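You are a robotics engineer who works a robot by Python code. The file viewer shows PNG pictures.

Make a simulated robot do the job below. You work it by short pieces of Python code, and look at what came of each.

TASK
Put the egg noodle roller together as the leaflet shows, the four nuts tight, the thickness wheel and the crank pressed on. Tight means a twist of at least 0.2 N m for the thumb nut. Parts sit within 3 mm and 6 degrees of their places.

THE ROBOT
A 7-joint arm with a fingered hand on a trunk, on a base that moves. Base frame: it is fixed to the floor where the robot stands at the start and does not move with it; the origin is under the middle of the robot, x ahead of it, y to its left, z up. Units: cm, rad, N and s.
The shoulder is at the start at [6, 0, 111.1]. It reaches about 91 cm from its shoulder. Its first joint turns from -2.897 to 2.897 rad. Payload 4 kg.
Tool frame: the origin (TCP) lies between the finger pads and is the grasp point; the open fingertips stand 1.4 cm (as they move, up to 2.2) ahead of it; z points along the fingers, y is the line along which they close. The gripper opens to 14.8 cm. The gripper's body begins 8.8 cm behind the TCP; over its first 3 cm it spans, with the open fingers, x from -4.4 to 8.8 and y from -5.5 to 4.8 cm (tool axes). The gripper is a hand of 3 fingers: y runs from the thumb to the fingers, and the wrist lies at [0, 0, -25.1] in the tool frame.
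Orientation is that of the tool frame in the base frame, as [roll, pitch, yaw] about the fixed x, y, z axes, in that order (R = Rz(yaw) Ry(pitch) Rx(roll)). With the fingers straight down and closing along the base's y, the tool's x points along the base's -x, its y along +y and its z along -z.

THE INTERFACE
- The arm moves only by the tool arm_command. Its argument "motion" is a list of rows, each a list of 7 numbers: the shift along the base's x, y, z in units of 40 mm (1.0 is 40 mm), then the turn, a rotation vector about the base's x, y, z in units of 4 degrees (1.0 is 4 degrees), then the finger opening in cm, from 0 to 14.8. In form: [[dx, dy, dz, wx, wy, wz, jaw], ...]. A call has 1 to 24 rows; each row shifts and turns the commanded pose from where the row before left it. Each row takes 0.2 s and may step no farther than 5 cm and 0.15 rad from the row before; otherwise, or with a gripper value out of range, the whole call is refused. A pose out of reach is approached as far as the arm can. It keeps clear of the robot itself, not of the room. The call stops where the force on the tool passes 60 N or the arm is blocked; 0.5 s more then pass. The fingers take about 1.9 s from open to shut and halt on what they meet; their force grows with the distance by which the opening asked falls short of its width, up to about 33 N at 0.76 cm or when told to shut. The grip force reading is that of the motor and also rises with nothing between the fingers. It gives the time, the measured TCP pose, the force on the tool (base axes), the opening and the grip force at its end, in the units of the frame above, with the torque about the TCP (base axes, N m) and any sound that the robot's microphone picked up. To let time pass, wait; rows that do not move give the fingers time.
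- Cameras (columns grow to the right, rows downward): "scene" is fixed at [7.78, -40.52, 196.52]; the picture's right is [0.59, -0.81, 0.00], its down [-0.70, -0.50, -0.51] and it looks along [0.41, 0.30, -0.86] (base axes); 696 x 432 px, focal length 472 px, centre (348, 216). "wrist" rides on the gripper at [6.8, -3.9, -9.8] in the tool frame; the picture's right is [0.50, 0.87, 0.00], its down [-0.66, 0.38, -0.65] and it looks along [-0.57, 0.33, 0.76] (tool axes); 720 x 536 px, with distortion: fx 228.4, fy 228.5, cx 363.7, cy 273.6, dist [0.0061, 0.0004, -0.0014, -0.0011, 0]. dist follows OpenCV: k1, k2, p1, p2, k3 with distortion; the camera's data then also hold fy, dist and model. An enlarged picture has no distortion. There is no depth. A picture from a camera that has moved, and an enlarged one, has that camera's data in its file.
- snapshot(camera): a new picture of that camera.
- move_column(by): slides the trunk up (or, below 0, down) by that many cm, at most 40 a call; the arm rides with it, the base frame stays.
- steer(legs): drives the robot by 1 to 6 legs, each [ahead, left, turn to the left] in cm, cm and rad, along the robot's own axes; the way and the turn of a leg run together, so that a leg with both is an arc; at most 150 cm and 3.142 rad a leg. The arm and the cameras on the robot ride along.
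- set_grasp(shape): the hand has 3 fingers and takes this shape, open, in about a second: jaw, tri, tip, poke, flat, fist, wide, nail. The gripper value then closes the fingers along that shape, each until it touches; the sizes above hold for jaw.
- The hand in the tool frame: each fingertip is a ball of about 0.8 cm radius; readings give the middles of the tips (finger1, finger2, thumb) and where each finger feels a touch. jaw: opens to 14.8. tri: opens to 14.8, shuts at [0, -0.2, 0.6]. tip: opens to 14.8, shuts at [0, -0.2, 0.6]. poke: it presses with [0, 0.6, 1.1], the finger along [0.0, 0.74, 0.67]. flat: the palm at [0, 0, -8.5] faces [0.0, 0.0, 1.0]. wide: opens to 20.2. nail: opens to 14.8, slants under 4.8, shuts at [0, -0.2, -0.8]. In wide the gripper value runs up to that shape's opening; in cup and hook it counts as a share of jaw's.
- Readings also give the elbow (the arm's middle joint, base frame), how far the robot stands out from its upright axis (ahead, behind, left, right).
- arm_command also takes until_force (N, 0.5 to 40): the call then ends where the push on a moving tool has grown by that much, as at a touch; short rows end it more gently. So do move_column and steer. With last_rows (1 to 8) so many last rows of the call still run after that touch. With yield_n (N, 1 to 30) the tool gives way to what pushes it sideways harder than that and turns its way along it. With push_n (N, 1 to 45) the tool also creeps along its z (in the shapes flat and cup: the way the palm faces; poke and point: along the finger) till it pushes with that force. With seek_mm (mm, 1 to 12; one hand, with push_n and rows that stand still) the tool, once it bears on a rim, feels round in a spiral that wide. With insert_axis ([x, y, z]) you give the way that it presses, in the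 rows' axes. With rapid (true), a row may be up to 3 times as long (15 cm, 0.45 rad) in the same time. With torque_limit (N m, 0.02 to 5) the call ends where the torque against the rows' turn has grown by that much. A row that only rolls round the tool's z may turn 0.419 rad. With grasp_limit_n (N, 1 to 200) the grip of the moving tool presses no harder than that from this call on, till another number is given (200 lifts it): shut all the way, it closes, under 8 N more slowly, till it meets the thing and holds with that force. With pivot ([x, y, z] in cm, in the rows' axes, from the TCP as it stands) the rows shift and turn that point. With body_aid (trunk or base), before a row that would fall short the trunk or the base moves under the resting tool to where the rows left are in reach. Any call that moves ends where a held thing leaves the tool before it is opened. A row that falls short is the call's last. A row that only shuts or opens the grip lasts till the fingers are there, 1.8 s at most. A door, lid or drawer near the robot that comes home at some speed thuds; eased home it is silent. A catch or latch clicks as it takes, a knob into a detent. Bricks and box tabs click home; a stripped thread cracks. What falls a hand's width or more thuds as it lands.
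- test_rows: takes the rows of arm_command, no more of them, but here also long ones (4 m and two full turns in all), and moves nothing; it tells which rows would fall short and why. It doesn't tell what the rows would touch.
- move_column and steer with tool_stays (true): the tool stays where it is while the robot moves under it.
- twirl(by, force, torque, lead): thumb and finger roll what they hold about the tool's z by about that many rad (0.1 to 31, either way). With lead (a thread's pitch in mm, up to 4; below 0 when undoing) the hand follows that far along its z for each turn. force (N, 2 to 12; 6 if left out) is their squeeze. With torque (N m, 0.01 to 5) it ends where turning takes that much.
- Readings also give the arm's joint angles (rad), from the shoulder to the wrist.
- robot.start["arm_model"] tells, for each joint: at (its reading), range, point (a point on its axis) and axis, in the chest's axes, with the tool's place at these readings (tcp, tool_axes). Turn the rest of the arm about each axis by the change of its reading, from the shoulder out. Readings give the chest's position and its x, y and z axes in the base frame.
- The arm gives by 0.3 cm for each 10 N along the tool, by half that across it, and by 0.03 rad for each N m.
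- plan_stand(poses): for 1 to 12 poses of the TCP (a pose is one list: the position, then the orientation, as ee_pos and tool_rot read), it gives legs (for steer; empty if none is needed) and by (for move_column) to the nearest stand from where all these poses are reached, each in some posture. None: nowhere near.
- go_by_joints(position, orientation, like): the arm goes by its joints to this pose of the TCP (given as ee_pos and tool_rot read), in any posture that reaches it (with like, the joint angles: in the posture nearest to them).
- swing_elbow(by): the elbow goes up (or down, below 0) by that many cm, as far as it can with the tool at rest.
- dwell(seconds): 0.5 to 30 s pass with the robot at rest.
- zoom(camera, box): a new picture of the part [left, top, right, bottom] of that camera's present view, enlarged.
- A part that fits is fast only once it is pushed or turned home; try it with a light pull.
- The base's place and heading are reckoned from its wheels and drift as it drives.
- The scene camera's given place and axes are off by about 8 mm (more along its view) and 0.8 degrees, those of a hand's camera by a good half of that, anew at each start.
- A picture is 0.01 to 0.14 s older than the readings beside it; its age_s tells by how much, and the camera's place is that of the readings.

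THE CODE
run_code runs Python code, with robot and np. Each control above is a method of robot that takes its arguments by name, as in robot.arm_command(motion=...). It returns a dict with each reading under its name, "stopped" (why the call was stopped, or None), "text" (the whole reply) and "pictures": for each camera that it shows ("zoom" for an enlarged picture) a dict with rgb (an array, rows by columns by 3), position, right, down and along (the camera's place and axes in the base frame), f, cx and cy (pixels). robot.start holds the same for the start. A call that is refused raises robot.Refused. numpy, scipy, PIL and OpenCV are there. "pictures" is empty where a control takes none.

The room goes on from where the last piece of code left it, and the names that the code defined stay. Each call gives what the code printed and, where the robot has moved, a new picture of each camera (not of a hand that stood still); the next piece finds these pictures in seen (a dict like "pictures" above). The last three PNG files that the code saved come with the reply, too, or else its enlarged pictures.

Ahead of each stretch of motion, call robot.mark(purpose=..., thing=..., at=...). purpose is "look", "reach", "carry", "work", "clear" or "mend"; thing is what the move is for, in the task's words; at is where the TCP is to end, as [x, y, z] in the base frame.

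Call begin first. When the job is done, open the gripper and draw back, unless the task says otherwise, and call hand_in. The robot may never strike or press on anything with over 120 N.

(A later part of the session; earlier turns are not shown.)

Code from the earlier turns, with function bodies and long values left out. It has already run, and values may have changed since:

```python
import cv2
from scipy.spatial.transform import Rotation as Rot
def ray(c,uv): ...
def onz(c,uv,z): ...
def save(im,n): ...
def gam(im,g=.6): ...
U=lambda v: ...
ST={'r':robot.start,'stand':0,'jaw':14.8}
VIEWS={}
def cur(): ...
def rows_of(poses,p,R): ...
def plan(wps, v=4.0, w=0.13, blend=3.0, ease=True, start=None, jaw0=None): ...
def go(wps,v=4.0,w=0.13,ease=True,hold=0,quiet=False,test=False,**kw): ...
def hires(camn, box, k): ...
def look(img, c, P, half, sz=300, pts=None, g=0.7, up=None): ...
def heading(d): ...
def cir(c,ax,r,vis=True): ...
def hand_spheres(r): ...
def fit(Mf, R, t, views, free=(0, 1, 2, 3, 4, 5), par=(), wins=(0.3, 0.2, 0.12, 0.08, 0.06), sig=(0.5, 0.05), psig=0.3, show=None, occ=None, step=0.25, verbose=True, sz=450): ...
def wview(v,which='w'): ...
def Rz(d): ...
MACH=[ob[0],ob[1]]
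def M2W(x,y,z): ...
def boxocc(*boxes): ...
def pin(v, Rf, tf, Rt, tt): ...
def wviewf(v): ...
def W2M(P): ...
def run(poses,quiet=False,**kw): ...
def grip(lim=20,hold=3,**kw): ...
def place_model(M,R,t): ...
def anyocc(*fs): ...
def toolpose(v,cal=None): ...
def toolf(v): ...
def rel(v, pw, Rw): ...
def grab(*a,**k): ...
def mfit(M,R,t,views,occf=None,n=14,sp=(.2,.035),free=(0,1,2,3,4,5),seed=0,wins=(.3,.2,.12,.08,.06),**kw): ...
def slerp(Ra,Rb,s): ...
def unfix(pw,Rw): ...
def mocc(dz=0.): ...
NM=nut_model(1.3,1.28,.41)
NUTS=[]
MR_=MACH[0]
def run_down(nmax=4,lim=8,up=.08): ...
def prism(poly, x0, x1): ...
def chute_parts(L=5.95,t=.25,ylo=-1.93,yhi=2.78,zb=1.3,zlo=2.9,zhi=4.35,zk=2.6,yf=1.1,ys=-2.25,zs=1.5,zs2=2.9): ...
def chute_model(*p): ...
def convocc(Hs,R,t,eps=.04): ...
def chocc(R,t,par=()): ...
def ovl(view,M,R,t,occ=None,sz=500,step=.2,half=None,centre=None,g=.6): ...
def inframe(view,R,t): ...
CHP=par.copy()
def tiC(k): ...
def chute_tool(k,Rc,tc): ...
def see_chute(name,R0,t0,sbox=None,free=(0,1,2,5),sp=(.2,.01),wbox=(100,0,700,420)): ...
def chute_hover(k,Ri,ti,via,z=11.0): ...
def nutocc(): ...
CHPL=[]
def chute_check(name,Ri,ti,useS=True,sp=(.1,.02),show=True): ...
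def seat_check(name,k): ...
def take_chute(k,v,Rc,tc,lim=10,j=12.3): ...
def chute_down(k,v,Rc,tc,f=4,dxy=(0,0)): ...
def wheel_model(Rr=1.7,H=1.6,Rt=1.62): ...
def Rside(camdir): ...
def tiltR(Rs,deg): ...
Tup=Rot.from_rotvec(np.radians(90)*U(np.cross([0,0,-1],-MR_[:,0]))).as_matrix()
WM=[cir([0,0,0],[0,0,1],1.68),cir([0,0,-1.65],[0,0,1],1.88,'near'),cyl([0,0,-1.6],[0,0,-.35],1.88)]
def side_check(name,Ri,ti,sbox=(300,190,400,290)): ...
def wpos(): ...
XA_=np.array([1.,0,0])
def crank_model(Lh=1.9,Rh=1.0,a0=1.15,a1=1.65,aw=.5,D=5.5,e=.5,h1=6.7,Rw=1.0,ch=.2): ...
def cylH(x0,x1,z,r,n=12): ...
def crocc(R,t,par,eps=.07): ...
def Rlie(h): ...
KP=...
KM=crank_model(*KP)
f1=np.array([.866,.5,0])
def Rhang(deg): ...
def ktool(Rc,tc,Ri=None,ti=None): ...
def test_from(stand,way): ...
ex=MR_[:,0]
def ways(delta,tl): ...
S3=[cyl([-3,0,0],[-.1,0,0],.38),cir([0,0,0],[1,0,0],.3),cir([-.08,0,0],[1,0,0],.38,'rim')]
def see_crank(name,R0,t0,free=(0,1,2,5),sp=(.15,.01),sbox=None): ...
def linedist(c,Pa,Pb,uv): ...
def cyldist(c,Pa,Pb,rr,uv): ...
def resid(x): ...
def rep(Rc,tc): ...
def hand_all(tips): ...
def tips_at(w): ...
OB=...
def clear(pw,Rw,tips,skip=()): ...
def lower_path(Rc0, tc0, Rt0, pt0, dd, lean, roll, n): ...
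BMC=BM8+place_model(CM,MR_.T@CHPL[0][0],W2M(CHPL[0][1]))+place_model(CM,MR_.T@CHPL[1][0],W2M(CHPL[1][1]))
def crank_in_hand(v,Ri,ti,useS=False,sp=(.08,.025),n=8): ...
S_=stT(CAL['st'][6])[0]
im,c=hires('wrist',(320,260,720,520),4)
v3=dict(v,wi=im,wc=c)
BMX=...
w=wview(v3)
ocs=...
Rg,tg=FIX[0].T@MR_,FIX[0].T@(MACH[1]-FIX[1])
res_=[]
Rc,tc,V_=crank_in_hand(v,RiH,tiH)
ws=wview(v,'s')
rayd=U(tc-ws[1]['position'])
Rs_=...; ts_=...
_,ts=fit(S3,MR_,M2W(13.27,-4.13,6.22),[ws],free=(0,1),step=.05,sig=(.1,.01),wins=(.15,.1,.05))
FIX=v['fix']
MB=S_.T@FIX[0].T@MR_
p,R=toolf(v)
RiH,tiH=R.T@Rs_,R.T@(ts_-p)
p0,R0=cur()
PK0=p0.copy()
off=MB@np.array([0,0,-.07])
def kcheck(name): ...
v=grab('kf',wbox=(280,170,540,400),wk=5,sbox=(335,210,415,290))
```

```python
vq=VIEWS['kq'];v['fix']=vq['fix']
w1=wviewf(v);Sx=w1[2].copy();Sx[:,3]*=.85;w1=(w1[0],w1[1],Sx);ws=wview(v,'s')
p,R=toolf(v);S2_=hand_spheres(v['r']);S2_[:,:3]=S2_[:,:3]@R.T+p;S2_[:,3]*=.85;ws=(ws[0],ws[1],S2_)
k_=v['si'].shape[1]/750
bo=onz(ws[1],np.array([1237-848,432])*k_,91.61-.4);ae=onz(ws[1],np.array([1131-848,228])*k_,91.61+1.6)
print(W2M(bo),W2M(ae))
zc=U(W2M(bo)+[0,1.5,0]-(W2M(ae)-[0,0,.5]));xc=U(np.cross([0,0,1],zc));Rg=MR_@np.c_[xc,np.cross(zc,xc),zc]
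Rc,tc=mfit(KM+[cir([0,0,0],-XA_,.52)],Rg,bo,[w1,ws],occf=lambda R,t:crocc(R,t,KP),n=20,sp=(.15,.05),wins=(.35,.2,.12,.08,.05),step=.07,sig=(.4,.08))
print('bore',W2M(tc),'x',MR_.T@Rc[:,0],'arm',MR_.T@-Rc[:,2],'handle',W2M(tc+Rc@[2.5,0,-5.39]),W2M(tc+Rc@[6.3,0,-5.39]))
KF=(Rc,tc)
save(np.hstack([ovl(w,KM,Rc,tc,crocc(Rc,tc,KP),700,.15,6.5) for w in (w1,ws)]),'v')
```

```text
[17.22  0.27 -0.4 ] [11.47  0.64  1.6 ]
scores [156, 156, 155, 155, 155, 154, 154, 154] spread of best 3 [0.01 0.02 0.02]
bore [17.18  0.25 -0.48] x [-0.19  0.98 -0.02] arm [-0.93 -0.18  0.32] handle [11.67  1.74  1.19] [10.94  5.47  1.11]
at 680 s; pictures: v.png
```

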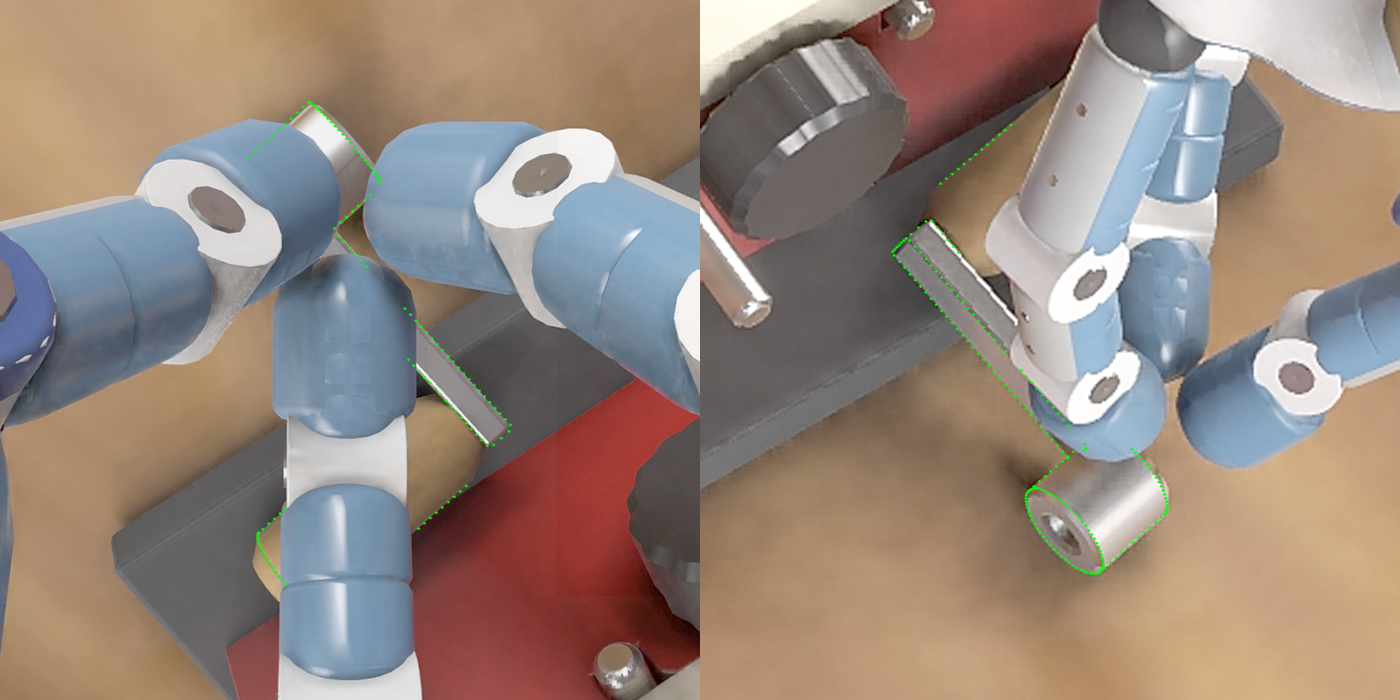

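```python
kw=v['wi'].shape[1]/848
def tri2(a,b):
    (o1,d1),(o2,d2)=ray(w1[1],np.array(a)*kw),ray(ws[1],np.array(b)*k_)
    s=np.linalg.lstsq(np.c_[d1,-d2],o2-o1,rcond=None)[0];A,B=o1+s[0]*d1,o2+s[1]*d2;return R.T@((A+B)/2-p),np.linalg.norm(A-B)
for nm,a,b,e in (('f1 dip',(455,215),(415,335),f1),('f1 kn',(652,307),(404,260),f1),('th dip',(200,243),(550,325),np.array([0,-1.,0])),('th kn',(10,303),(660,283),np.array([0,-1.,0]))):
    q,err=tri2(a,b);print(nm,'r %.2f side %.2f z %.2f'%(q@e,q@np.cross([0,0,1],e),q[2]),'gap %.2f'%err)
ppc=ws[1]['f']/np.linalg.norm(ws[1]['position']-p)/k_;print('scene px/cm in the 750 picture',ppc)
print(hand_spheres(v['r'])[[0,5,11,17]].round(2))
save(look(ws[0],ws[1],p+R@[0,-1,-2.5],5,900)[0],'v')
```

```text
f1 dip r 2.74 side -0.83 z -1.06 gap 0.06
f1 kn r 4.24 side -0.88 z -4.08 gap 0.03
th dip r 2.25 side 1.00 z -1.66 gap 0.01
th kn r 4.26 side 1.28 z -4.44 gap 0.29
scene px/cm in the 750 picture 39.11971061009342
[[ 0.97  0.66  0.6   1.  ]
 [ 2.72  1.85 -1.84  1.  ]
 [ 3.97  2.7  -4.29  1.1 ]
 [ 3.06  2.08 -9.2   1.25]]
at 680 s; pictures: v.png
```

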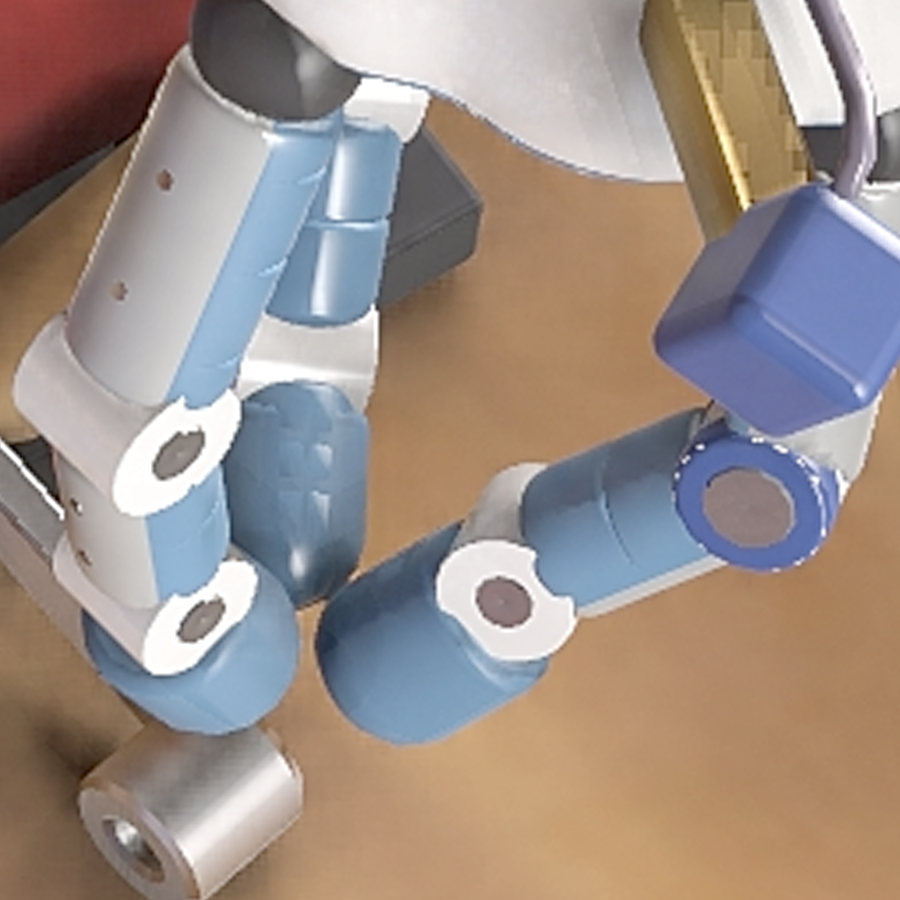

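```python
def fing(rr,e):
    tip=e*rr+[0,0,.6];dip=e*np.interp(rr,[1.17,2.,3.1],[2.5,3.2,4.2])+[0,0,-1.35];kn=e*np.interp(rr,[1.17,2.3,5],[4.25,5.0,6.1])+[0,0,np.interp(rr,[1.17,5],[-4.25,-5.1])];b=e*3.6+[0,0,-9]
    return [np.r_[a+s*(b_-a),r0+s*(r1-r0)] for a,b_,r0,r1 in((tip,dip,.82,.92),(dip,kn,.9,1.05),(kn,b,1.05,1.15)) for s in np.linspace(0,1,7)]
EF=[np.array([.866,.5,0]),np.array([-.866,.5,0]),np.array([0,-1.,0])]
def hand2(rs): return np.array(sum([fing(r_,e) for r_,e in zip(rs,EF)],[])+[[0,0,-12,4.4],[0,0,-16,3.3],[0,0,-20,3.9],[0,0,-25,3.9]]+[[rr*.866,-rr*.5,z,1.5] for rr in(6,8.6) for z in(-10.3,-11.5)])
def dcyl(P,c,ax,h0,h1,Rr,rnd=0):
    q=P-np.array(c);a=q[:,ax];rad=np.linalg.norm(np.delete(q,ax,1),axis=1);d1=rad-(Rr-rnd);d2=np.maximum(h0+rnd-a,a-(h1-rnd))
    return np.minimum(np.maximum(d1,d2),0)+np.hypot(np.maximum(d1,0),np.maximum(d2,0))-rnd
def clear2(pw,Rw,rs,n=4):
    S=hand2(rs);P=(S[:,:3]@Rw.T+pw-MACH[1])@MR_;o={}
    for k in ('side','barF','barN','chF','chN','base','table','cut'):
        lo,hi=OB[k];o[k]=np.linalg.norm(np.maximum(np.maximum(np.array(lo)-P,P-np.array(hi)),0),axis=1)
    o['wheel']=dcyl(P,[0,-1.52,6.22],0,10,11.7,1.92,.35);o['shaft']=dcyl(P,[0,-4.13,6.22],0,9,13.3,.4)
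    for k,y in (('nutN',-6.6),('nutF',6.6)): o[k]=np.minimum(dcyl(P,[8.5,y,0],2,9,10.33,1.28),dcyl(P,[8.5,y,0],2,9,10.65,.4))
    return dict(sorted([(k,round(float((d-S[:,3]).min()),2)) for k,d in o.items()],key=lambda a:a[1])[:n])
def grip6(s,lean):
    # tool in the crank frame: thumb on the arm's inner face
    Rt=np.c_[[0,0,1.],[1.,0,0],[0,-1.,0]];Rt[:,0]=np.cross(Rt[:,1],Rt[:,2])
    Rt=Rot.from_rotvec([0,0,-np.radians(lean)]).as_matrix()@Rt
    return Rt,np.array([1.515,0,-s])-Rt@np.array([0,-.32,.58])
def tool6(Rc,tc,s,lean): Rt,tt=grip6(s,lean);return tc+Rc@tt,Rc@Rt
print(grip6(2,10))
for s in (1.85,2.3):
  for lean in (0,10,16):
    print(s,lean,[(d,list(clear2(*tool6(Rhang(d),M2W(11.85,-4.13,6.22),s,lean),[1.2,1.2,1.3],1).items())[0]) for d in (-25,-32,-40,-48,-60,-90,-120)])
```

```text
(array([[ 0.  ,  0.98, -0.17],
       [ 0.  , -0.17, -0.98],
       [-1.  ,  0.  ,  0.  ]]), array([ 1.93,  0.52, -2.  ]))
1.85 0 [(-25, ('wheel', -0.56)), (-32, ('wheel', -0.44)), (-40, ('nutN', -0.51)), (-48, ('nutN', -0.84)), (-60, ('nutN', -1.13)), (-90, ('side', -0.47)), (-120, ('table', -3.9))]
1.85 10 [(-25, ('wheel', -0.34)), (-32, ('wheel', -0.23)), (-40, ('wheel', -0.1)), (-48, ('nutN', -0.14)), (-60, ('nutN', -0.16)), (-90, ('shaft', 0.24)), (-120, ('table', -3.9))]
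1.85 16 [(-25, ('wheel', -0.21)), (-32, ('wheel', -0.13)), (-40, ('wheel', -0.04)), (-48, ('wheel', 0.07)), (-60, ('shaft', 0.23)), (-90, ('shaft', 0.23)), (-120, ('table', -3.9))]
2.3 0 [(-25, ('wheel', -0.6)), (-32, ('wheel', -0.46)), (-40, ('wheel', -0.26)), (-48, ('nutN', -0.49)), (-60, ('nutN', -0.96)), (-90, ('barN', -0.47)), (-120, ('table', -3.9))]
2.3 10 [(-25, ('wheel', -0.37)), (-32, ('wheel', -0.24)), (-40, ('wheel', -0.09)), (-48, ('wheel', 0.03)), (-60, ('nutN', -0.16)), (-90, ('barN', 0.41)), (-120, ('table', -3.9))]
2.3 16 [(-25, ('wheel', -0.23)), (-32, ('wheel', -0.14)), (-40, ('wheel', -0.04)), (-48, ('wheel', 0.1)), (-60, ('wheel', 0.39)), (-90, ('shaft', 0.48)), (-120, ('table', -3.9))]
at 680 s; pictures: none, as the robot has not moved
```

```python
def crank_clear(pw,Rw,rs,Rc,tc):
    S=hand2(rs);P=(S[:,:3]@Rw.T+pw-tc)@Rc
    o={'hub':dcyl(P,[0,0,0],0,0,1.9,1.0,.1),'handle':dcyl(P,[0,0,-5.39],0,1.9,6.73,1.0,.5),'arm':np.linalg.norm(np.maximum(np.maximum(np.array([1.22,-.53,-6.02])-P,P-np.array([1.81,.53,0])),0),axis=1)}
    return {k:round(float((d-S[:,3]).min()),2) for k,d in o.items()}
def tool6b(Rc,tc,s,off=.44,h=.55):
    Rt,_=grip6(s,0);tt=np.array([1.515,0,-s])-Rt@np.array([0,-off,h]);return tc+Rc@tt,Rc@Rt@Rz(-120)
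OB['table']=([-90,-30,-9],[90,40,-1.46])
for s in (1.8,1.9,2.0):
    pw,Rw=tool6b(*KF,s);print(s,W2M(pw),heading(Rw[:,1]),crank_clear(pw,Rw,[1.75]*3,*KF),clear2(pw,Rw,[1.75]*3))
# handle grip, thumb alone on the hub's side
RiT=np.c_[[-1.,0,0],[0,0,-1.],[0,-1.,0]].T;tiT=np.array([0,-.6,.52])-RiT@np.array([4.4,0,-5.39]);print(np.linalg.det(RiT),tiT)
for d in (20,28,35,42):
    pw,Rw=ktool(Rhang(d),M2W(11.9,-4.13,6.22),RiT,tiT);print(d,clear2(pw,Rw,[2.1]*3),clear2(pw,Rw,[3.]*3))
pw,Rw=ktool(Rhang(32),M2W(11.9,-4.13,6.22),RiT,tiT)
for q in lower_path(Rhang(32),M2W(11.9,-4.13,6.22),Rw,pw,24,0,24,3): print(clear2(*q,[2.1]*3),clear2(*q,[3.]*3))
```

```text
1.8 [15.29  1.89  0.58] 110.95760638688488 {'hub': -0.02, 'handle': -0.08, 'arm': 0.19} {'table': 0.15, 'base': 0.31, 'cut': 1.51, 'side': 1.91}
1.9 [15.2   1.87  0.61] 110.95760638688488 {'hub': 0.08, 'handle': -0.16, 'arm': 0.19} {'table': 0.18, 'base': 0.24, 'cut': 1.41, 'side': 1.81}
2.0 [15.11  1.85  0.64] 110.95760638688488 {'hub': 0.11, 'handle': -0.24, 'arm': 0.19} {'base': 0.18, 'table': 0.21, 'cut': 1.32, 'side': 1.72}
1.0 [ 4.4  -5.99  0.52]
20 {'side': 1.53, 'barF': 1.53, 'nutF': 1.55, 'cut': 1.67} {'side': 1.17, 'barF': 1.17, 'nutF': 1.18, 'cut': 1.34}
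28 {'cut': 1.42, 'side': 1.53, 'nutF': 1.76, 'barF': 1.77} {'side': 1.17, 'cut': 1.24, 'barF': 1.46, 'nutF': 1.5}
35 {'cut': 1.43, 'chF': 1.51, 'side': 1.53, 'nutF': 2.05} {'side': 1.17, 'cut': 1.27, 'base': 1.39, 'chF': 1.51}
42 {'nutF': 1.02, 'chF': 1.35, 'side': 1.53, 'base': 1.58} {'base': 0.84, 'nutF': 1.02, 'side': 1.17, 'chF': 1.35}
{'cut': 1.29, 'side': 1.53, 'chF': 1.8, 'base': 1.87} {'cut': 1.06, 'base': 1.16, 'side': 1.17, 'chF': 1.8}
{'cut': 1.35, 'base': 1.51, 'side': 1.53, 'chF': 1.83} {'base': 0.77, 'cut': 1.04, 'side': 1.17, 'table': 1.67}
{'base': 1.21, 'cut': 1.41, 'table': 1.45, 'side': 1.53} {'base': 0.48, 'cut': 1.12, 'side': 1.17, 'table': 1.21}
at 680 s; pictures: none, as the robot has not moved
```

```python
FIX=v['fix'];pw,Rw=tool6b(*KF,1.82)
pn,Rn=rel(v,pw-Rw[:,2]*1.9,Rw)
robot.mark(purpose='mend',thing='crank',at=(pn+Rn[:,2]*1.9).tolist())
r=go([(pn-Rn[:,2]*1.2,slerp(cur()[1],Rn,.8),2.05),(pn,Rn,2.05)],v=1.2,w=.1);print(r['fingertips'])
v=grab('kh2',wbox=(280,150,520,350),wk=5,sbox=(335,210,415,290))
w1=wview(v);Sx=w1[2].copy();Sx[:,3]*=.85;w1=(w1[0],w1[1],Sx)
Rg,tg=FIX[0].T@KF[0],FIX[0].T@(KF[1]-FIX[1])
Rc,tc=mfit(KM,Rg,tg,[w1],occf=lambda R,t:crocc(R,t,KP),n=10,sp=(.12,.01),free=(0,1,2),wins=(.3,.2,.12,.08,.05),step=.07,sig=(.2,.02))
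pin(v,Rc,tc,*KF);print(tc-tg);p,R=toolf(v)
print('to go (tool)',R.T@(pw-p),'tips in crank',[(KF[0].T@(p+R@np.array(f)-KF[1])).round(2) for f in ST['r']['fingertips']])
save(np.hstack([ovl(w1,KM,Rc,tc,crocc(Rc,tc,KP),700,.15,6),ovl(wview(v,'s'),KM,*KF,crocc(*KF,KP),700,.15,6)]),'v')
```

```text
t=681.6 p [57.06, -14.62, 94.06] psi 112.2 tilt 18.0 F [0.4, 0.5, 1.1] T [-0.05, -0.01, 0.01] w 1.93 g 0.1 
    joints allow a turn about the tool's z of: [6.283, -1.745]
[[1.64, 0.81, 0.63], [-1.59, 0.92, 0.65], [-0.04, -1.81, 0.54]]
scores [88, 88, 88, 88, 88, 88, 87, 86] spread of best 3 [0. 0. 0.]
[-0.05 -0.02  0.12]
to go (tool) [0.16 0.07 1.78] tips in crank [array([ 0.3 ,  1.69, -1.73]), array([ 3.04,  1.67, -3.44]), array([ 3.07,  1.8 , -0.31])]
at 682 s; pictures: scene, wrist, v.png
```

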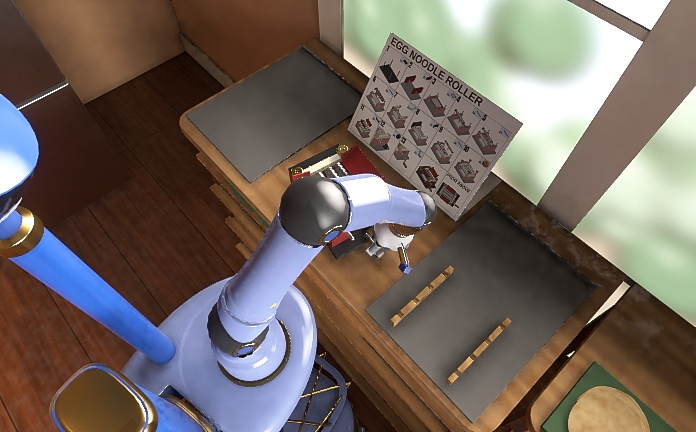

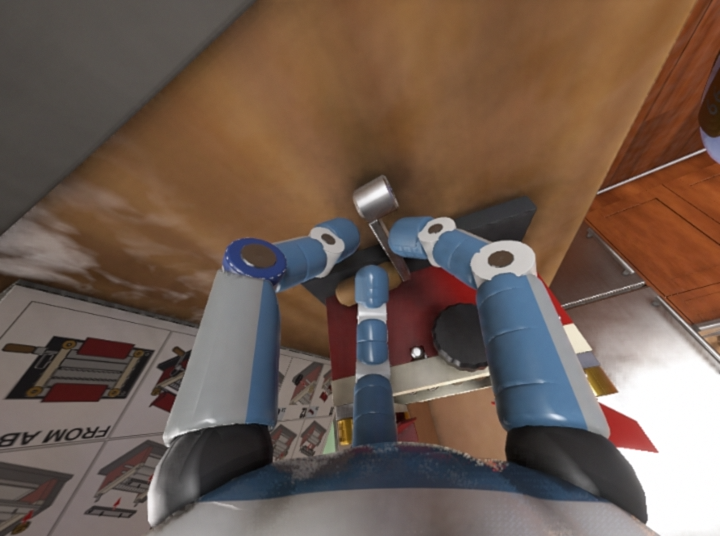

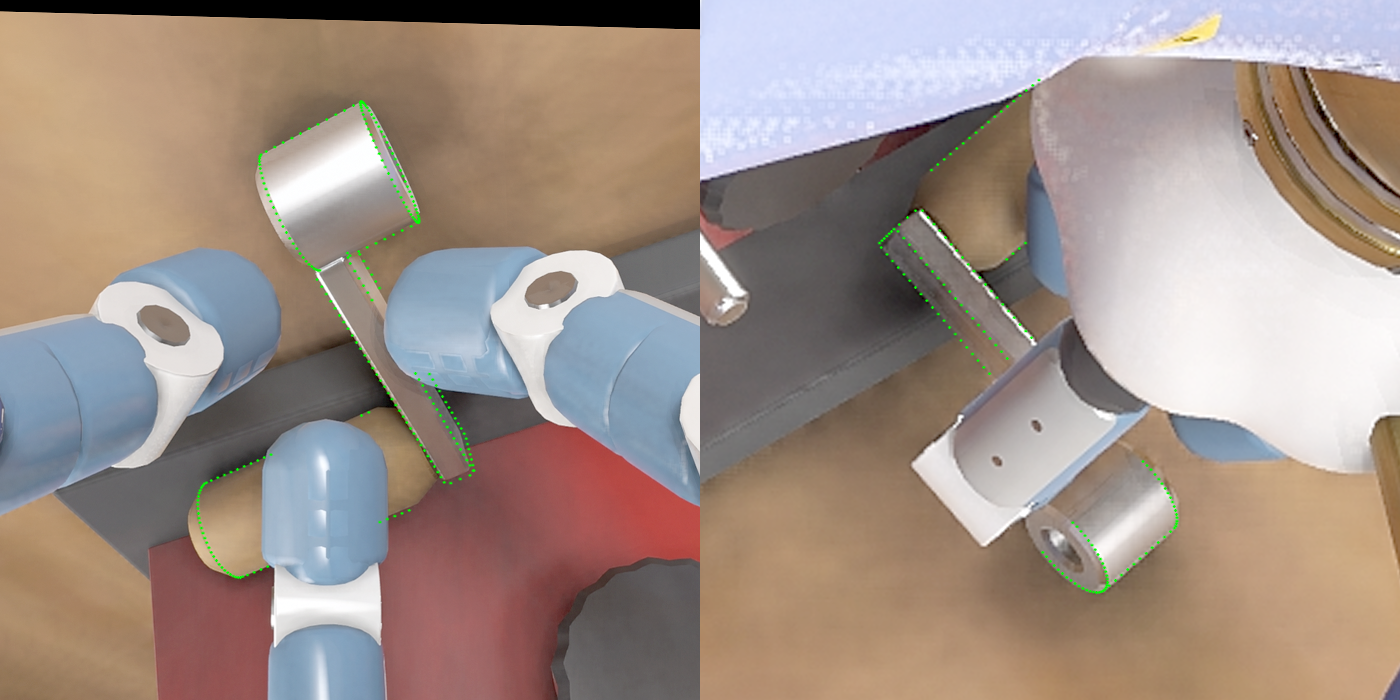

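```python
pn,Rn=rel(v,pw,Rw);z_=Rn[:,2]
r=run([(pn-z_*d,Rn,2.05) for d in(1.45,1.05,.7,.4,.18,0)],until_force=3)
if not r['stopped']: r=grip(7,3)
v=grab('kg2',wbox=(280,150,520,350),wk=5);v['fix']=VIEWS['kh2']['fix']
w1=wviewf(v);Sx=w1[2].copy();Sx[:,3]*=.85;w1=(w1[0],w1[1],Sx)
Rc,tc=mfit(KM,*KF,[w1],occf=lambda R,t:crocc(R,t,KP),n=12,sp=(.12,.04),wins=(.3,.2,.12,.08,.05),step=.07,sig=(.3,.06))
p,R=toolf(v);print('moved',W2M(tc)-W2M(KF[1]),np.degrees(Rot.from_matrix(KF[0].T@Rc).as_rotvec()),'touch',[(Rc.T@(p+R@np.array(f)-tc)).round(2) for f in ST['r'].get('touch',[]) if f is not None and len(f)==3])
save(ovl(w1,KM,Rc,tc,crocc(Rc,tc,KP),700,.15,6),'v')
```

```text
t=683.2 p [56.8, -14.08, 92.4] psi 112.2 tilt 18.4 F [-0.2, -0.1, 0.4] T [0.04, -0.02, -0.03] w 1.93 g 0.0 
    touch: [-, [-2.78, 1.85, 0.18], -]
    joints allow a turn about the tool's z of: [6.283, -1.745]
t=684.5 p [56.8, -14.08, 92.38] psi 112.2 tilt 18.4 F [0.5, 0.6, -0.2] T [0.02, 0.02, 0.02] w 0.67 g 6.1 
    mean force: [-0.11, 0.07, 0.53]
    touch: [[0.83, 0.46, 0.59], [-0.19, 0.32, 0.55], [0.25, -0.49, 0.42]]
    joints allow a turn about the tool's z of: [6.283, -1.745]
tips [[1.26, 0.72, 0.69], [-0.61, 0.23, 0.47], [0.01, -1.01, 0.57]]
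scores [112, 112, 111, 110, 108, 107, 105, 95] spread of best 3 [0.   0.01 0.01]
moved [-0.3  -0.29 -0.13] [-0.67 -2.65  2.1 ] touch [array([ 1.08,  0.17, -1.59]), array([ 2.01,  0.18, -2.02]), array([ 2.08,  0.3 , -1.1 ])]
at 685 s; pictures: scene, wrist, v.png
```

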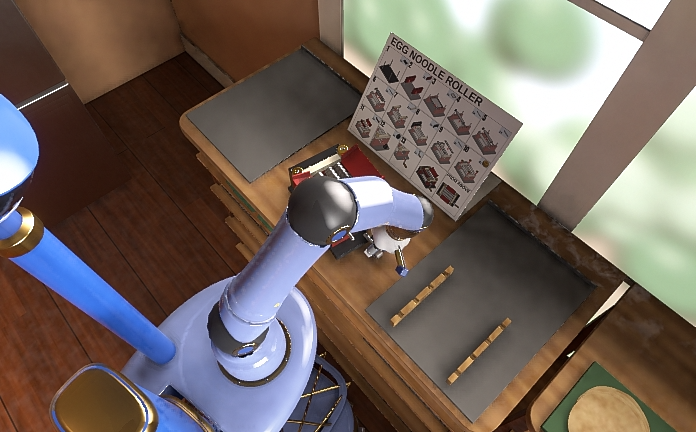

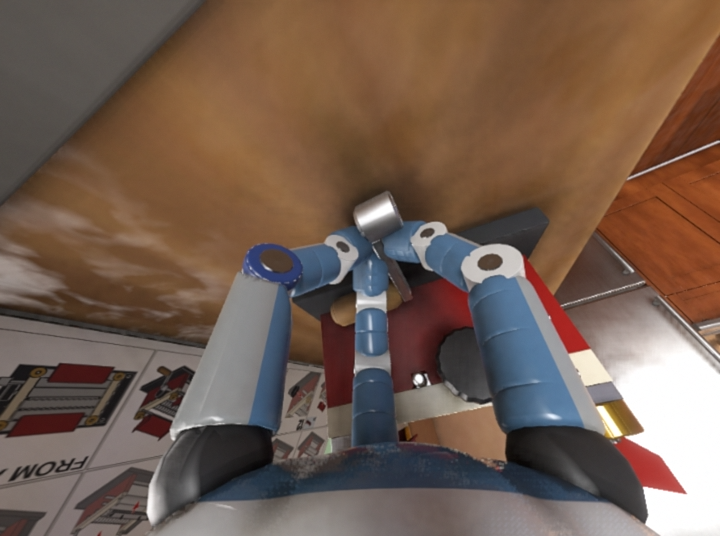

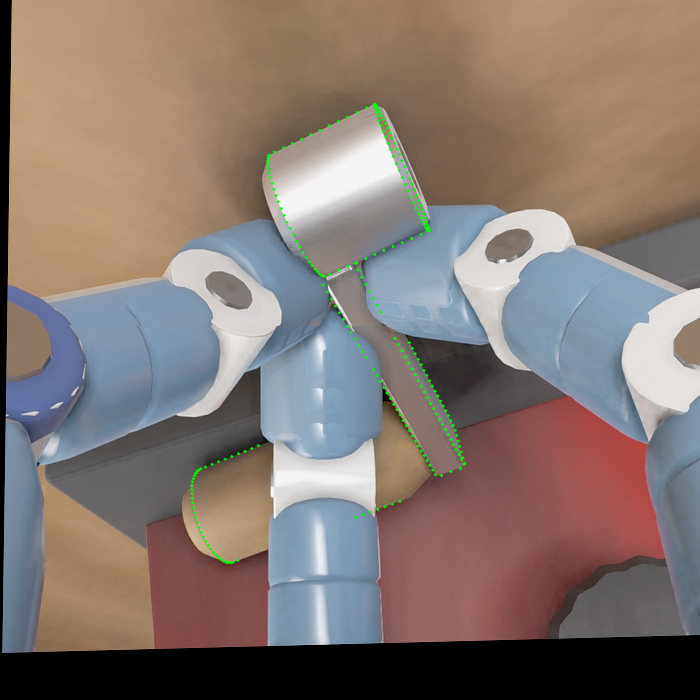

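```python
Ri6,ti6=R.T@Rc,R.T@(tc-p)
Rend=Rhang(0);Rlev=Rlie(heading(Rc[:,0]));dh=(heading(Rend[:,0])-heading(Rc[:,0])+180)%360-180;print(dh)
tend=M2W(17.6,-.6,-.46)
def cpose(s,up):
    Rk_=Rz(dh*s)@slerp(Rc,Rlev,float(np.clip((s-.3)/.55,0,1)));tk_=tc+(tend-tc)*min(1,s*2)+[0,0,up]
    return (*rel(v,*ktool(Rk_,tk_,Ri6,ti6)),0)
poses=[cpose(0,.3),cpose(0.01,.8),cpose(.04,1.1)]+[cpose(s,1.2) for s in np.linspace(.1,.93,12)]+[cpose(.98,1.0),cpose(1,.7)]
robot.mark(purpose='mend',thing='crank',at=cpose(1,0)[0].tolist())
print(robot.test_rows(motion=rows_of(poses,*cur()))['text'])
r=run(poses);print(r['fingertips'])
v=grab('kd',wbox=(280,150,520,350),wk=5,sbox=(335,210,415,290));v['fix']=VIEWS['kh2']['fix']
w1=wviewf(v);Sx=w1[2].copy();Sx[:,3]*=.85;w1=(w1[0],w1[1],Sx);p,R=toolf(v)
Rc,tc=mfit(KM,R@Ri6,p+R@ti6,[w1],occf=lambda R,t:crocc(R,t,KP),n=12,sp=(.12,.06),wins=(.3,.2,.12,.08,.05),step=.07,sig=(.3,.1))
print('bore',W2M(tc),'x',MR_.T@Rc[:,0],'arm',MR_.T@-Rc[:,2],'handle end',W2M(tc+Rc@[6.3,0,-5.39]))
save(np.hstack([ovl(w1,KM,Rc,tc,crocc(Rc,tc,KP),700,.15,6),ovl(wview(v,'s'),KM,Rc,tc,crocc(Rc,tc,KP),700,.15,6)]),'v')
```

```text
-98.01741048950703
every row is in reach
fingertips at the last pose, as now bent (base frame): [[55.0, -16.6, 92.2], [54.9, -18.4, 92.2], [53.7, -18.1, 92.2]]
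t=688.5 p [54.55, -17.91, 92.69] psi 12.5 tilt 2.4 F [-0.4, -0.1, -0.2] T [0.03, 0.0, 0.02] w 0.65 g 5.0 
    touch: [[0.83, 0.39, 0.57], [-0.16, 0.2, 0.53], -]
    joints allow a turn about the tool's z of: [4.538, -3.491]
[[1.26, 0.72, 0.69], [-0.58, 0.17, 0.48], [0.02, -0.89, 0.44]]
scores [101, 99, 95, 94, 92, 91, 68, 65] spread of best 3 [0.02 0.02 0.05]
bore [17.52 -0.66  0.28] x [ 1.   -0.02 -0.04] arm [ 0.02  1.   -0.03] handle end [23.93  4.58 -0.12]
at 689 s; pictures: scene, wrist, v.png
```

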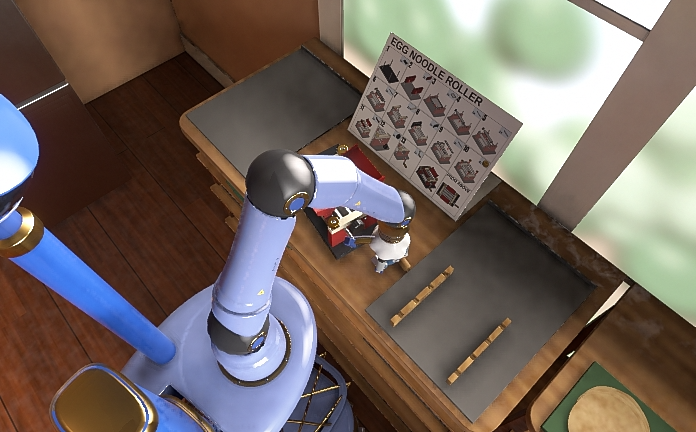

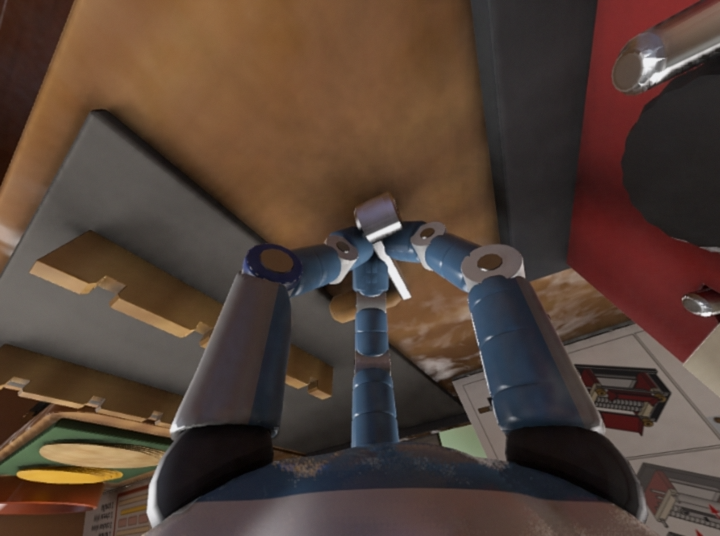

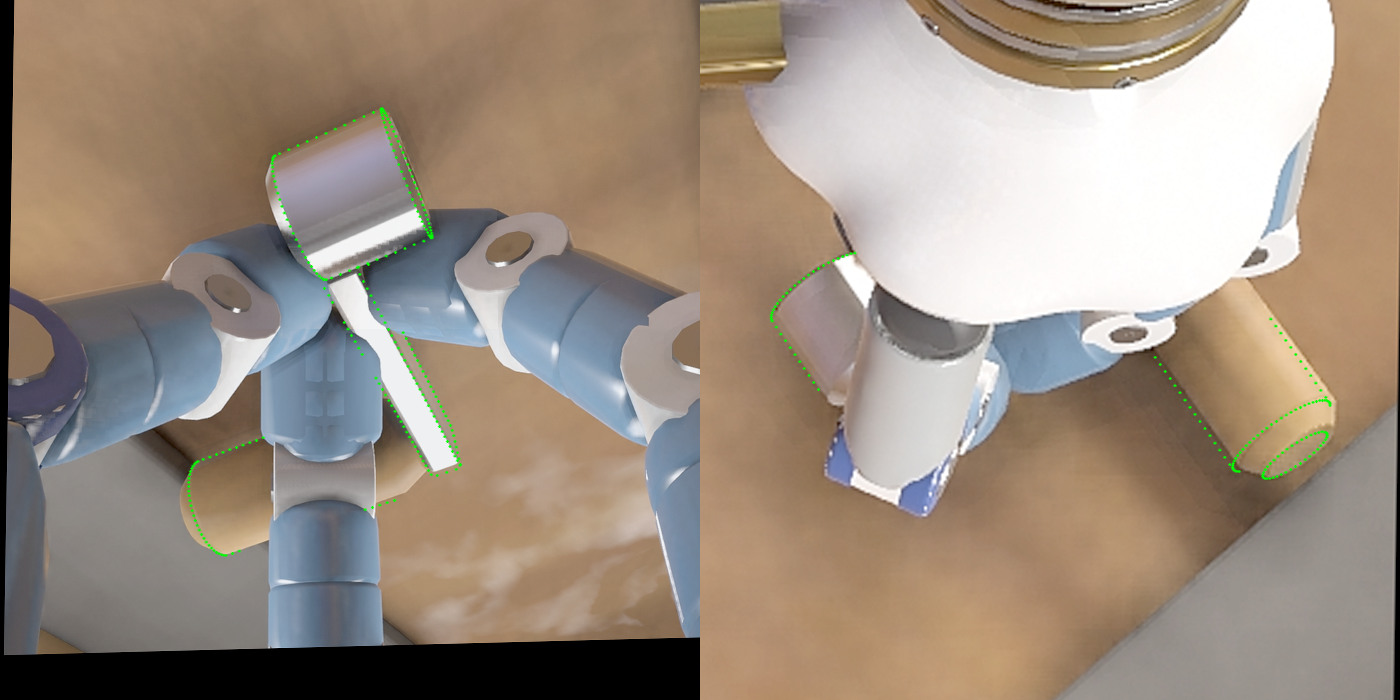

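```python
Ri6,ti6=R.T@Rc,R.T@(tc-p)
Rlev=Rlie(heading(Rc[:,0])+14);tend=np.r_[tc[:2],91.61-.45]
poses=[(*rel(v,*ktool(slerp(Rc,Rlev,a),tc+(tend-tc)*b,Ri6,ti6)),0) for a,b in((.35,0),(.7,.15),(1,.45),(1,.75),(1,1))]
r=run(poses,until_force=3)
p0,R0=cur();pw,Rw=ktool(Rlev,tend,RiT,tiT);pn,Rn=rel(v,pw+[0,0,2.2],Rw)
print(clear2(pw,Rw,[3.2]*3))
r=run([(p0,R0,1.9),(p0+[0,0,.8],R0,1.9),(p0+[0,0,1.9],R0,2.2)]+plan([(pn+[0,0,.2],slerp(R0,Rn,.9),4.4),(pn,Rn,4.8)],v=1.6,w=.12,start=(p0+[0,0,2.3],R0),jaw0=2.4)[0])
v=grab('kh3',wbox=(200,40,620,360),wk=4,sbox=(335,210,415,290));v['fix']=VIEWS['kh2']['fix']
w1=wviewf(v);Sx=w1[2].copy();Sx[:,3]*=.85;w1=(w1[0],w1[1],Sx);p,R=toolf(v)
Rc,tc=mfit(KM,Rlev,tend,[w1],occf=lambda R,t:crocc(R,t,KP),n=12,sp=(.2,.04),free=(0,1,2,5),wins=(.4,.3,.2,.12,.08,.05),step=.07,sig=(.3,.1))
print('bore',W2M(tc),'x',MR_.T@Rc[:,0],'tips in crank',[(Rc.T@(p+R@np.array(f)-tc)).round(2) for f in ST['r']['fingertips']])
save(ovl(w1,KM,Rc,tc,crocc(Rc,tc,KP),800,.15,7),'v')
```

```text
t=689.8 p [55.22, -17.63, 92.2] psi 26.3 tilt 2.0 F [-0.8, 0.0, -0.3] T [0.01, 0.04, 0.02] w 0.65 g 4.7 
    touch: [[0.85, 0.44, 0.64], [-0.18, 0.18, 0.46], -]
    joints allow a turn about the tool's z of: [4.712, -3.316]
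{'table': 0.11, 'wheel': 2.24, 'base': 3.31, 'side': 3.64}
t=692.5 p [59.64, -20.36, 93.61] psi 6.6 tilt 2.6 F [0.5, 0.7, 0.0] T [0.01, 0.03, 0.02] w 4.8 g 0.1 
    joints allow a turn about the tool's z of: [4.363, -3.491]
scores [135, 133, 133, 133, 133, 132, 132, 131] spread of best 3 [0. 0. 0.]
bore [17.64 -0.66 -0.77] x [0.97 0.24 0.  ] tips in crank [array([ 1.09,  1.81, -7.4 ]), array([ 6.51,  1.94, -8.71]), array([ 4.9 ,  1.94, -3.31])]
at 693 s; pictures: scene, wrist, v.png
```

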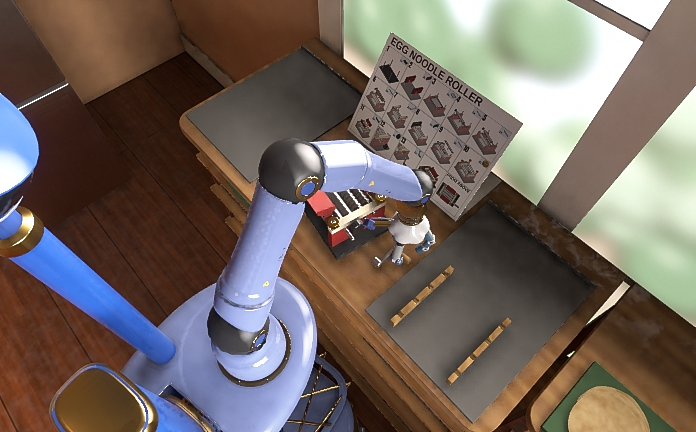

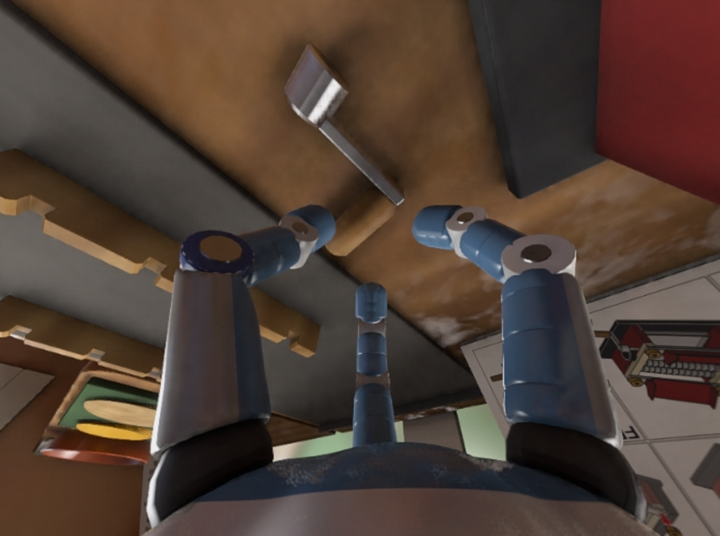

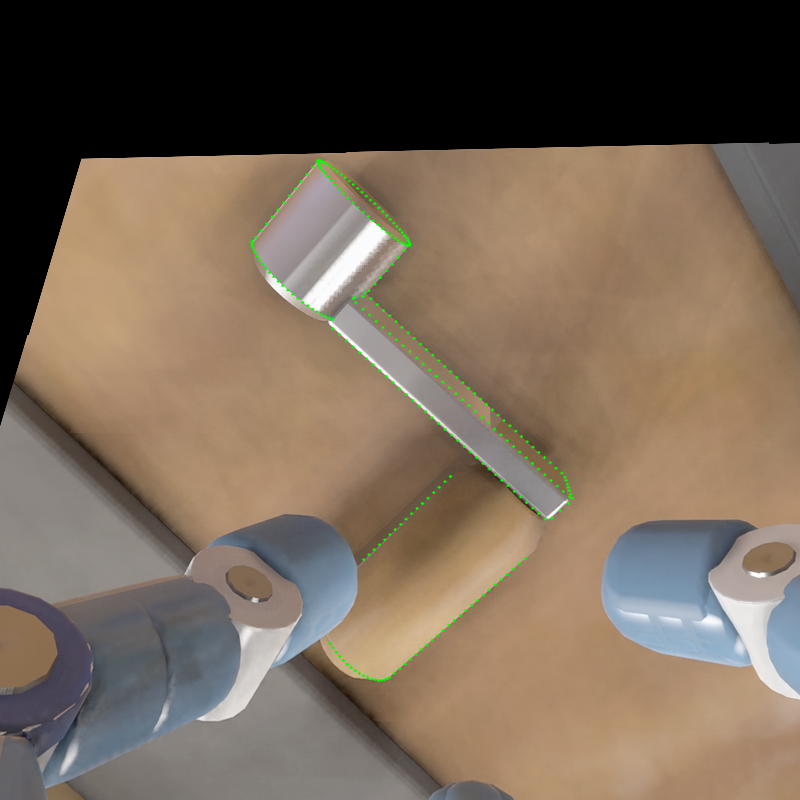

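```python
pw,Rw=ktool(Rc,tc,RiT,tiT);pn,Rn=rel(v,pw,Rw);p0,R0=cur();dz=p0[2]-pn[2];print(dz)
robot.mark(purpose='reach',thing='crank',at=pn.tolist())
poses=[(p0+(pn-p0)*[a,a,b],slerp(R0,Rn,a),j) for a,b,j in((.5,.05,4.8),(1,.25,4.8),(1,.55,4.8),(1,.78,4.4),(1,.92,4.0),(1,1,4.0))]
r=run(poses,until_force=3)
r=grip(8,3)
def see_held(name,Rg,tg,fix,sp=(.12,.04),sbox=None):
    v=grab(name,wbox=(200,40,560,330),wk=4,sbox=sbox);v['fix']=fix
    w1=wviewf(v);Sx=w1[2].copy();Sx[:,3]*=.85;w1=(w1[0],w1[1],Sx);p,R=toolf(v)
    if Rg is None: Rg,tg=R@RiH,p+R@tiH
    Rc,tc=mfit(KM,Rg,tg,[w1],occf=lambda R,t:crocc(R,t,KP),n=12,sp=sp,wins=(.35,.2,.12,.08,.05),step=.07,sig=(.3,.1))
    print('in tool',R.T@(tc-p),np.degrees(Rot.from_matrix(R.T@Rc@RiT.T).as_rotvec()),'touch',[(Rc.T@(p+R@np.array(f)-tc)-[0,0,-5.39]).round(2) for f in ST['r'].get('touch',[]) if f is not None and len(f)==3])
    save(ovl(w1,KM,Rc,tc,crocc(Rc,tc,KP),800,.15,7),'v');return v,Rc,tc,w1
v,Rc,tc,w1=see_held('kg3',Rc,tc,v['fix'])
```

```text
1.9713942213192723
t=694.2 p [59.15, -20.46, 91.59] psi -6.5 tilt 0.2 F [-0.2, -0.2, 0.5] T [-0.02, 0.0, 0.04] w 3.91 g 0.0 
    joints allow a turn about the tool's z of: [4.189, -3.665]
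t=695.8 p [59.14, -20.45, 91.62] psi -6.5 tilt 0.2 F [0.3, 0.6, 0.9] T [0.05, 0.04, 0.02] w 2.47 g 8.0 
    mean force: [-0.19, -0.03, 0.15]
    touch: [[1.29, 0.42, 0.24], [-1.17, 0.47, 0.34], [0.07, -1.65, 0.51]]
    joints allow a turn about the tool's z of: [4.189, -3.665]
tips [[1.26, 1.18, 0.4], [-1.12, 1.13, 0.43], [0.07, -2.06, 0.63]]
scores [143, 142, 142, 140, 139, 139, 138, 138] spread of best 3 [0.   0.   0.01]
in tool [ 4.36 -5.81  0.48] [-3.97  2.   -0.05] touch [array([ 3.08, -0.08, -0.85]), array([ 5.54, -0.1 , -0.89]), array([ 4.3 , -0.16,  1.24])]
at 696 s; pictures: scene, wrist, v.png
```

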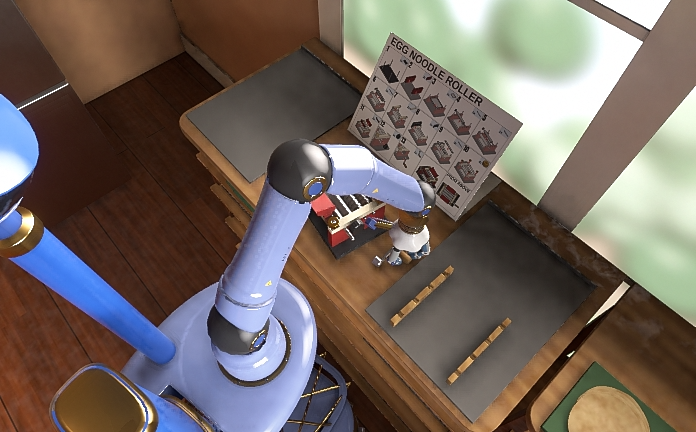

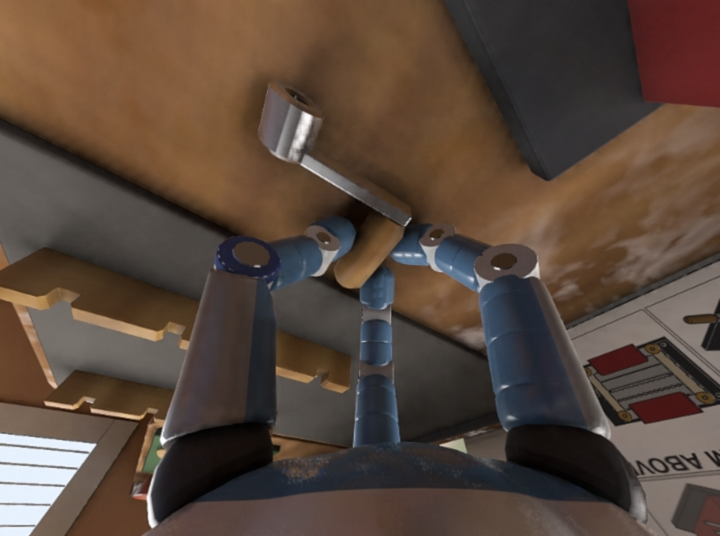

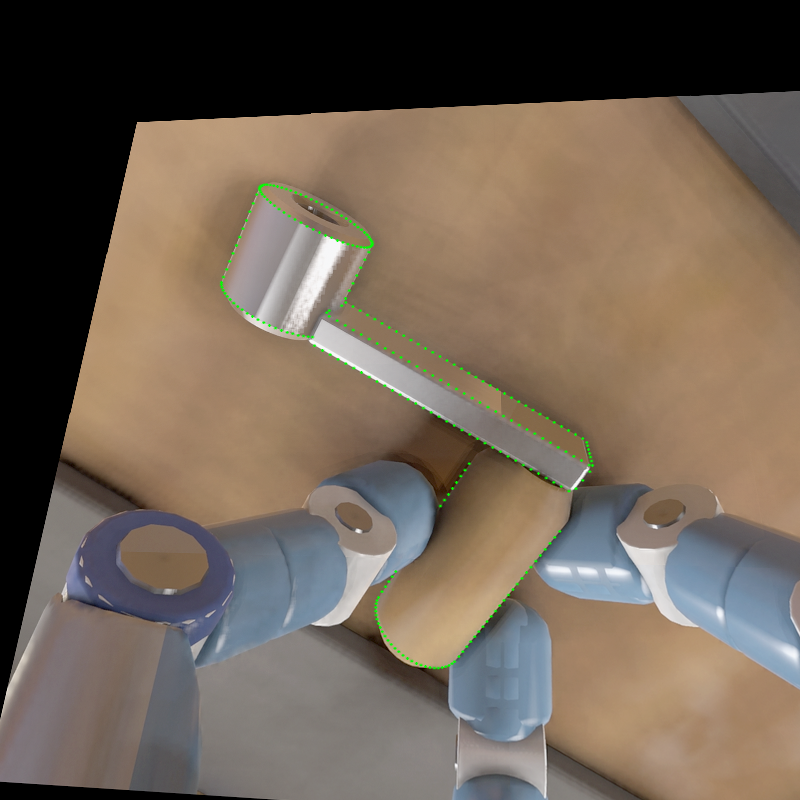

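```python
p,R=toolf(v);RiH,tiH=R.T@Rc,R.T@(tc-p);FIX=VIEWS['kq']['fix']
p1,R1_=ktool(Rhang(34),M2W(14.9,-4.13,6.3),RiH,tiH);pb,Rb=unfix(p1,R1_);p0,R0=cur()
print(clear2(p1-ex*3,R1_,[1.7,1.7,2.1]))
robot.mark(purpose='carry',thing='crank',at=(pb-MB[:,0]*3).tolist())
wps=[(p0+[0,0,1.2],R0),((p0+pb)/2+[0,0,1.5]+MB[:,0]*.8,slerp(R0,Rb,.55)),(pb,Rb)]
go(wps,test=True)
r=go(wps,v=1.6,w=.08);print(r['fingertips'])
def kcheck(name,sp=(.12,.04)):
    v=grab(name,wbox=(160,0,720,400),wk=4,sbox=(320,205,400,285));w=wview(v);p,R=toolpose(v)
    Rg,tg=FIX[0].T@MR_,FIX[0].T@(MACH[1]-FIX[1])
    oc_=anyocc(mocc(),boxocc(*[(np.eye(3),t_,[-.85,-.85,-1.3],[.85,.85,-.1]) for t_ in NUTS]),boxocc((MR_,M2W(10.8,-1.5,6.2),[-.75,-1.3,-1.3],[.75,1.3,1.3])),*[chocc(*q,CHP) for q in CHPL],crocc(R@RiH,p+R@tiH,KP,-.25))
    Rf,tf=fit(BMX,Rg,tg,[w],step=.12,occ=oc_,free=(0,1,2,3,4,5),sig=(.5,.004),wins=(.4,.3,.2,.12,.08,.06,.04));pin(v,Rf,tf,*MACH)
    w1=wviewf(v);Sx=w1[2].copy();Sx[:,3]*=.85;w1=(w1[0],w1[1],Sx);p,R=toolf(v);ws=wview(v,'s')
    oc2=lambda R,t:anyocc(crocc(R,t,KP),boxocc((MR_,M2W(10.8,-1.5,6.2),[-.85,-1.6,-1.6],[.85,1.6,1.6])))
    Rc,tc=mfit(KM,R@RiH,p+R@tiH,[w1],occf=oc2,n=8,sp=sp,wins=(.35,.2,.12,.08,.05),step=.07,sig=(.3,.1));print('hand cam: bore',W2M(tc))
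    Rc,tc=mfit(KM,Rc,tc,[w1,ws],occf=oc2,n=5,sp=(.05,.01),wins=(.15,.08,.05),step=.07,sig=(.3,.1))
    print('both: bore',W2M(tc),'axis',MR_.T@Rc[:,0],'arm',MR_.T@-Rc[:,2],'F',MB.T@np.array(ST['r']['force']),'in tool',R.T@(tc-p),np.degrees(Rot.from_matrix(R.T@Rc@RiT.T).as_rotvec()))
    _,ts=fit(S3,MR_,M2W(13.28,-4.13,6.22),[w1,ws],free=(0,1,2),step=.05,sig=(.1,.01),wins=(.15,.1,.05),occ=oc2(Rc,tc),verbose=False);print('shaft end',W2M(ts))
    Mx=KM+place_model(S3,Rc.T@MR_,Rc.T@(ts-tc))
    save(np.hstack([ovl(w_,Mx,Rc,tc,crocc(Rc,tc,KP),700,.15,4,M2W(14,-3.5,5.5)) for w_ in (w1,ws)]),'v');return v,Rc,tc,ts
v,Rc,tc,ts=kcheck('kp2',(.15,.06))
```

```text
{'chF': 1.02, 'cut': 1.39, 'side': 1.58, 'nutF': 1.66}
7 every row is in reach
fingertips at the last pose, as now bent (base frame): [[55.5, -16.5, 93.9], [54.7, -18.8, 94.0], [52.7, -16.8, 95.7]]
t=698.4 p [54.51, -17.4, 94.8] psi -20.0 tilt 38.1 F [-0.1, 0.6, 0.6] T [0.0, -0.02, 0.02] w 2.43 g 8.0 
    touch: [[1.35, 0.34, 0.25], [-1.2, 0.45, 0.24], [0.08, -1.54, 0.51]]
    joints allow a turn about the tool's z of: [3.84, -3.84]
[[1.31, 0.97, 0.33], [-1.22, 1.02, 0.37], [-0.01, -2.05, 0.6]]
fit: n 227 inl 0.93 t [60.02  0.16 91.24] dt [ 0.07 -0.12 -0.39] drot [-1.15  0.42 -0.29] par [] sd [0.01, 0.01, 0.03, 0.12, 0.11, 0.05]
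scores [112, 111, 109, 106, 97, 90, 55, 54] spread of best 3 [0.08 0.   0.08]
hand cam: bore [14.94 -4.55  5.84]
scores [258, 233, 231, 229, 202] spread of best 3 [0.02 0.02 0.02]
both: bore [14.91 -4.57  5.89] axis [1.   0.03 0.02] arm [-0.01  0.87 -0.5 ] F [-0.53 -0.3   0.6 ] in tool [ 4.43 -5.81  0.94] [-8.07 -0.72  0.59]
shaft end [13.32 -4.14  6.22]
at 698 s; pictures: scene, wrist, v.png
```

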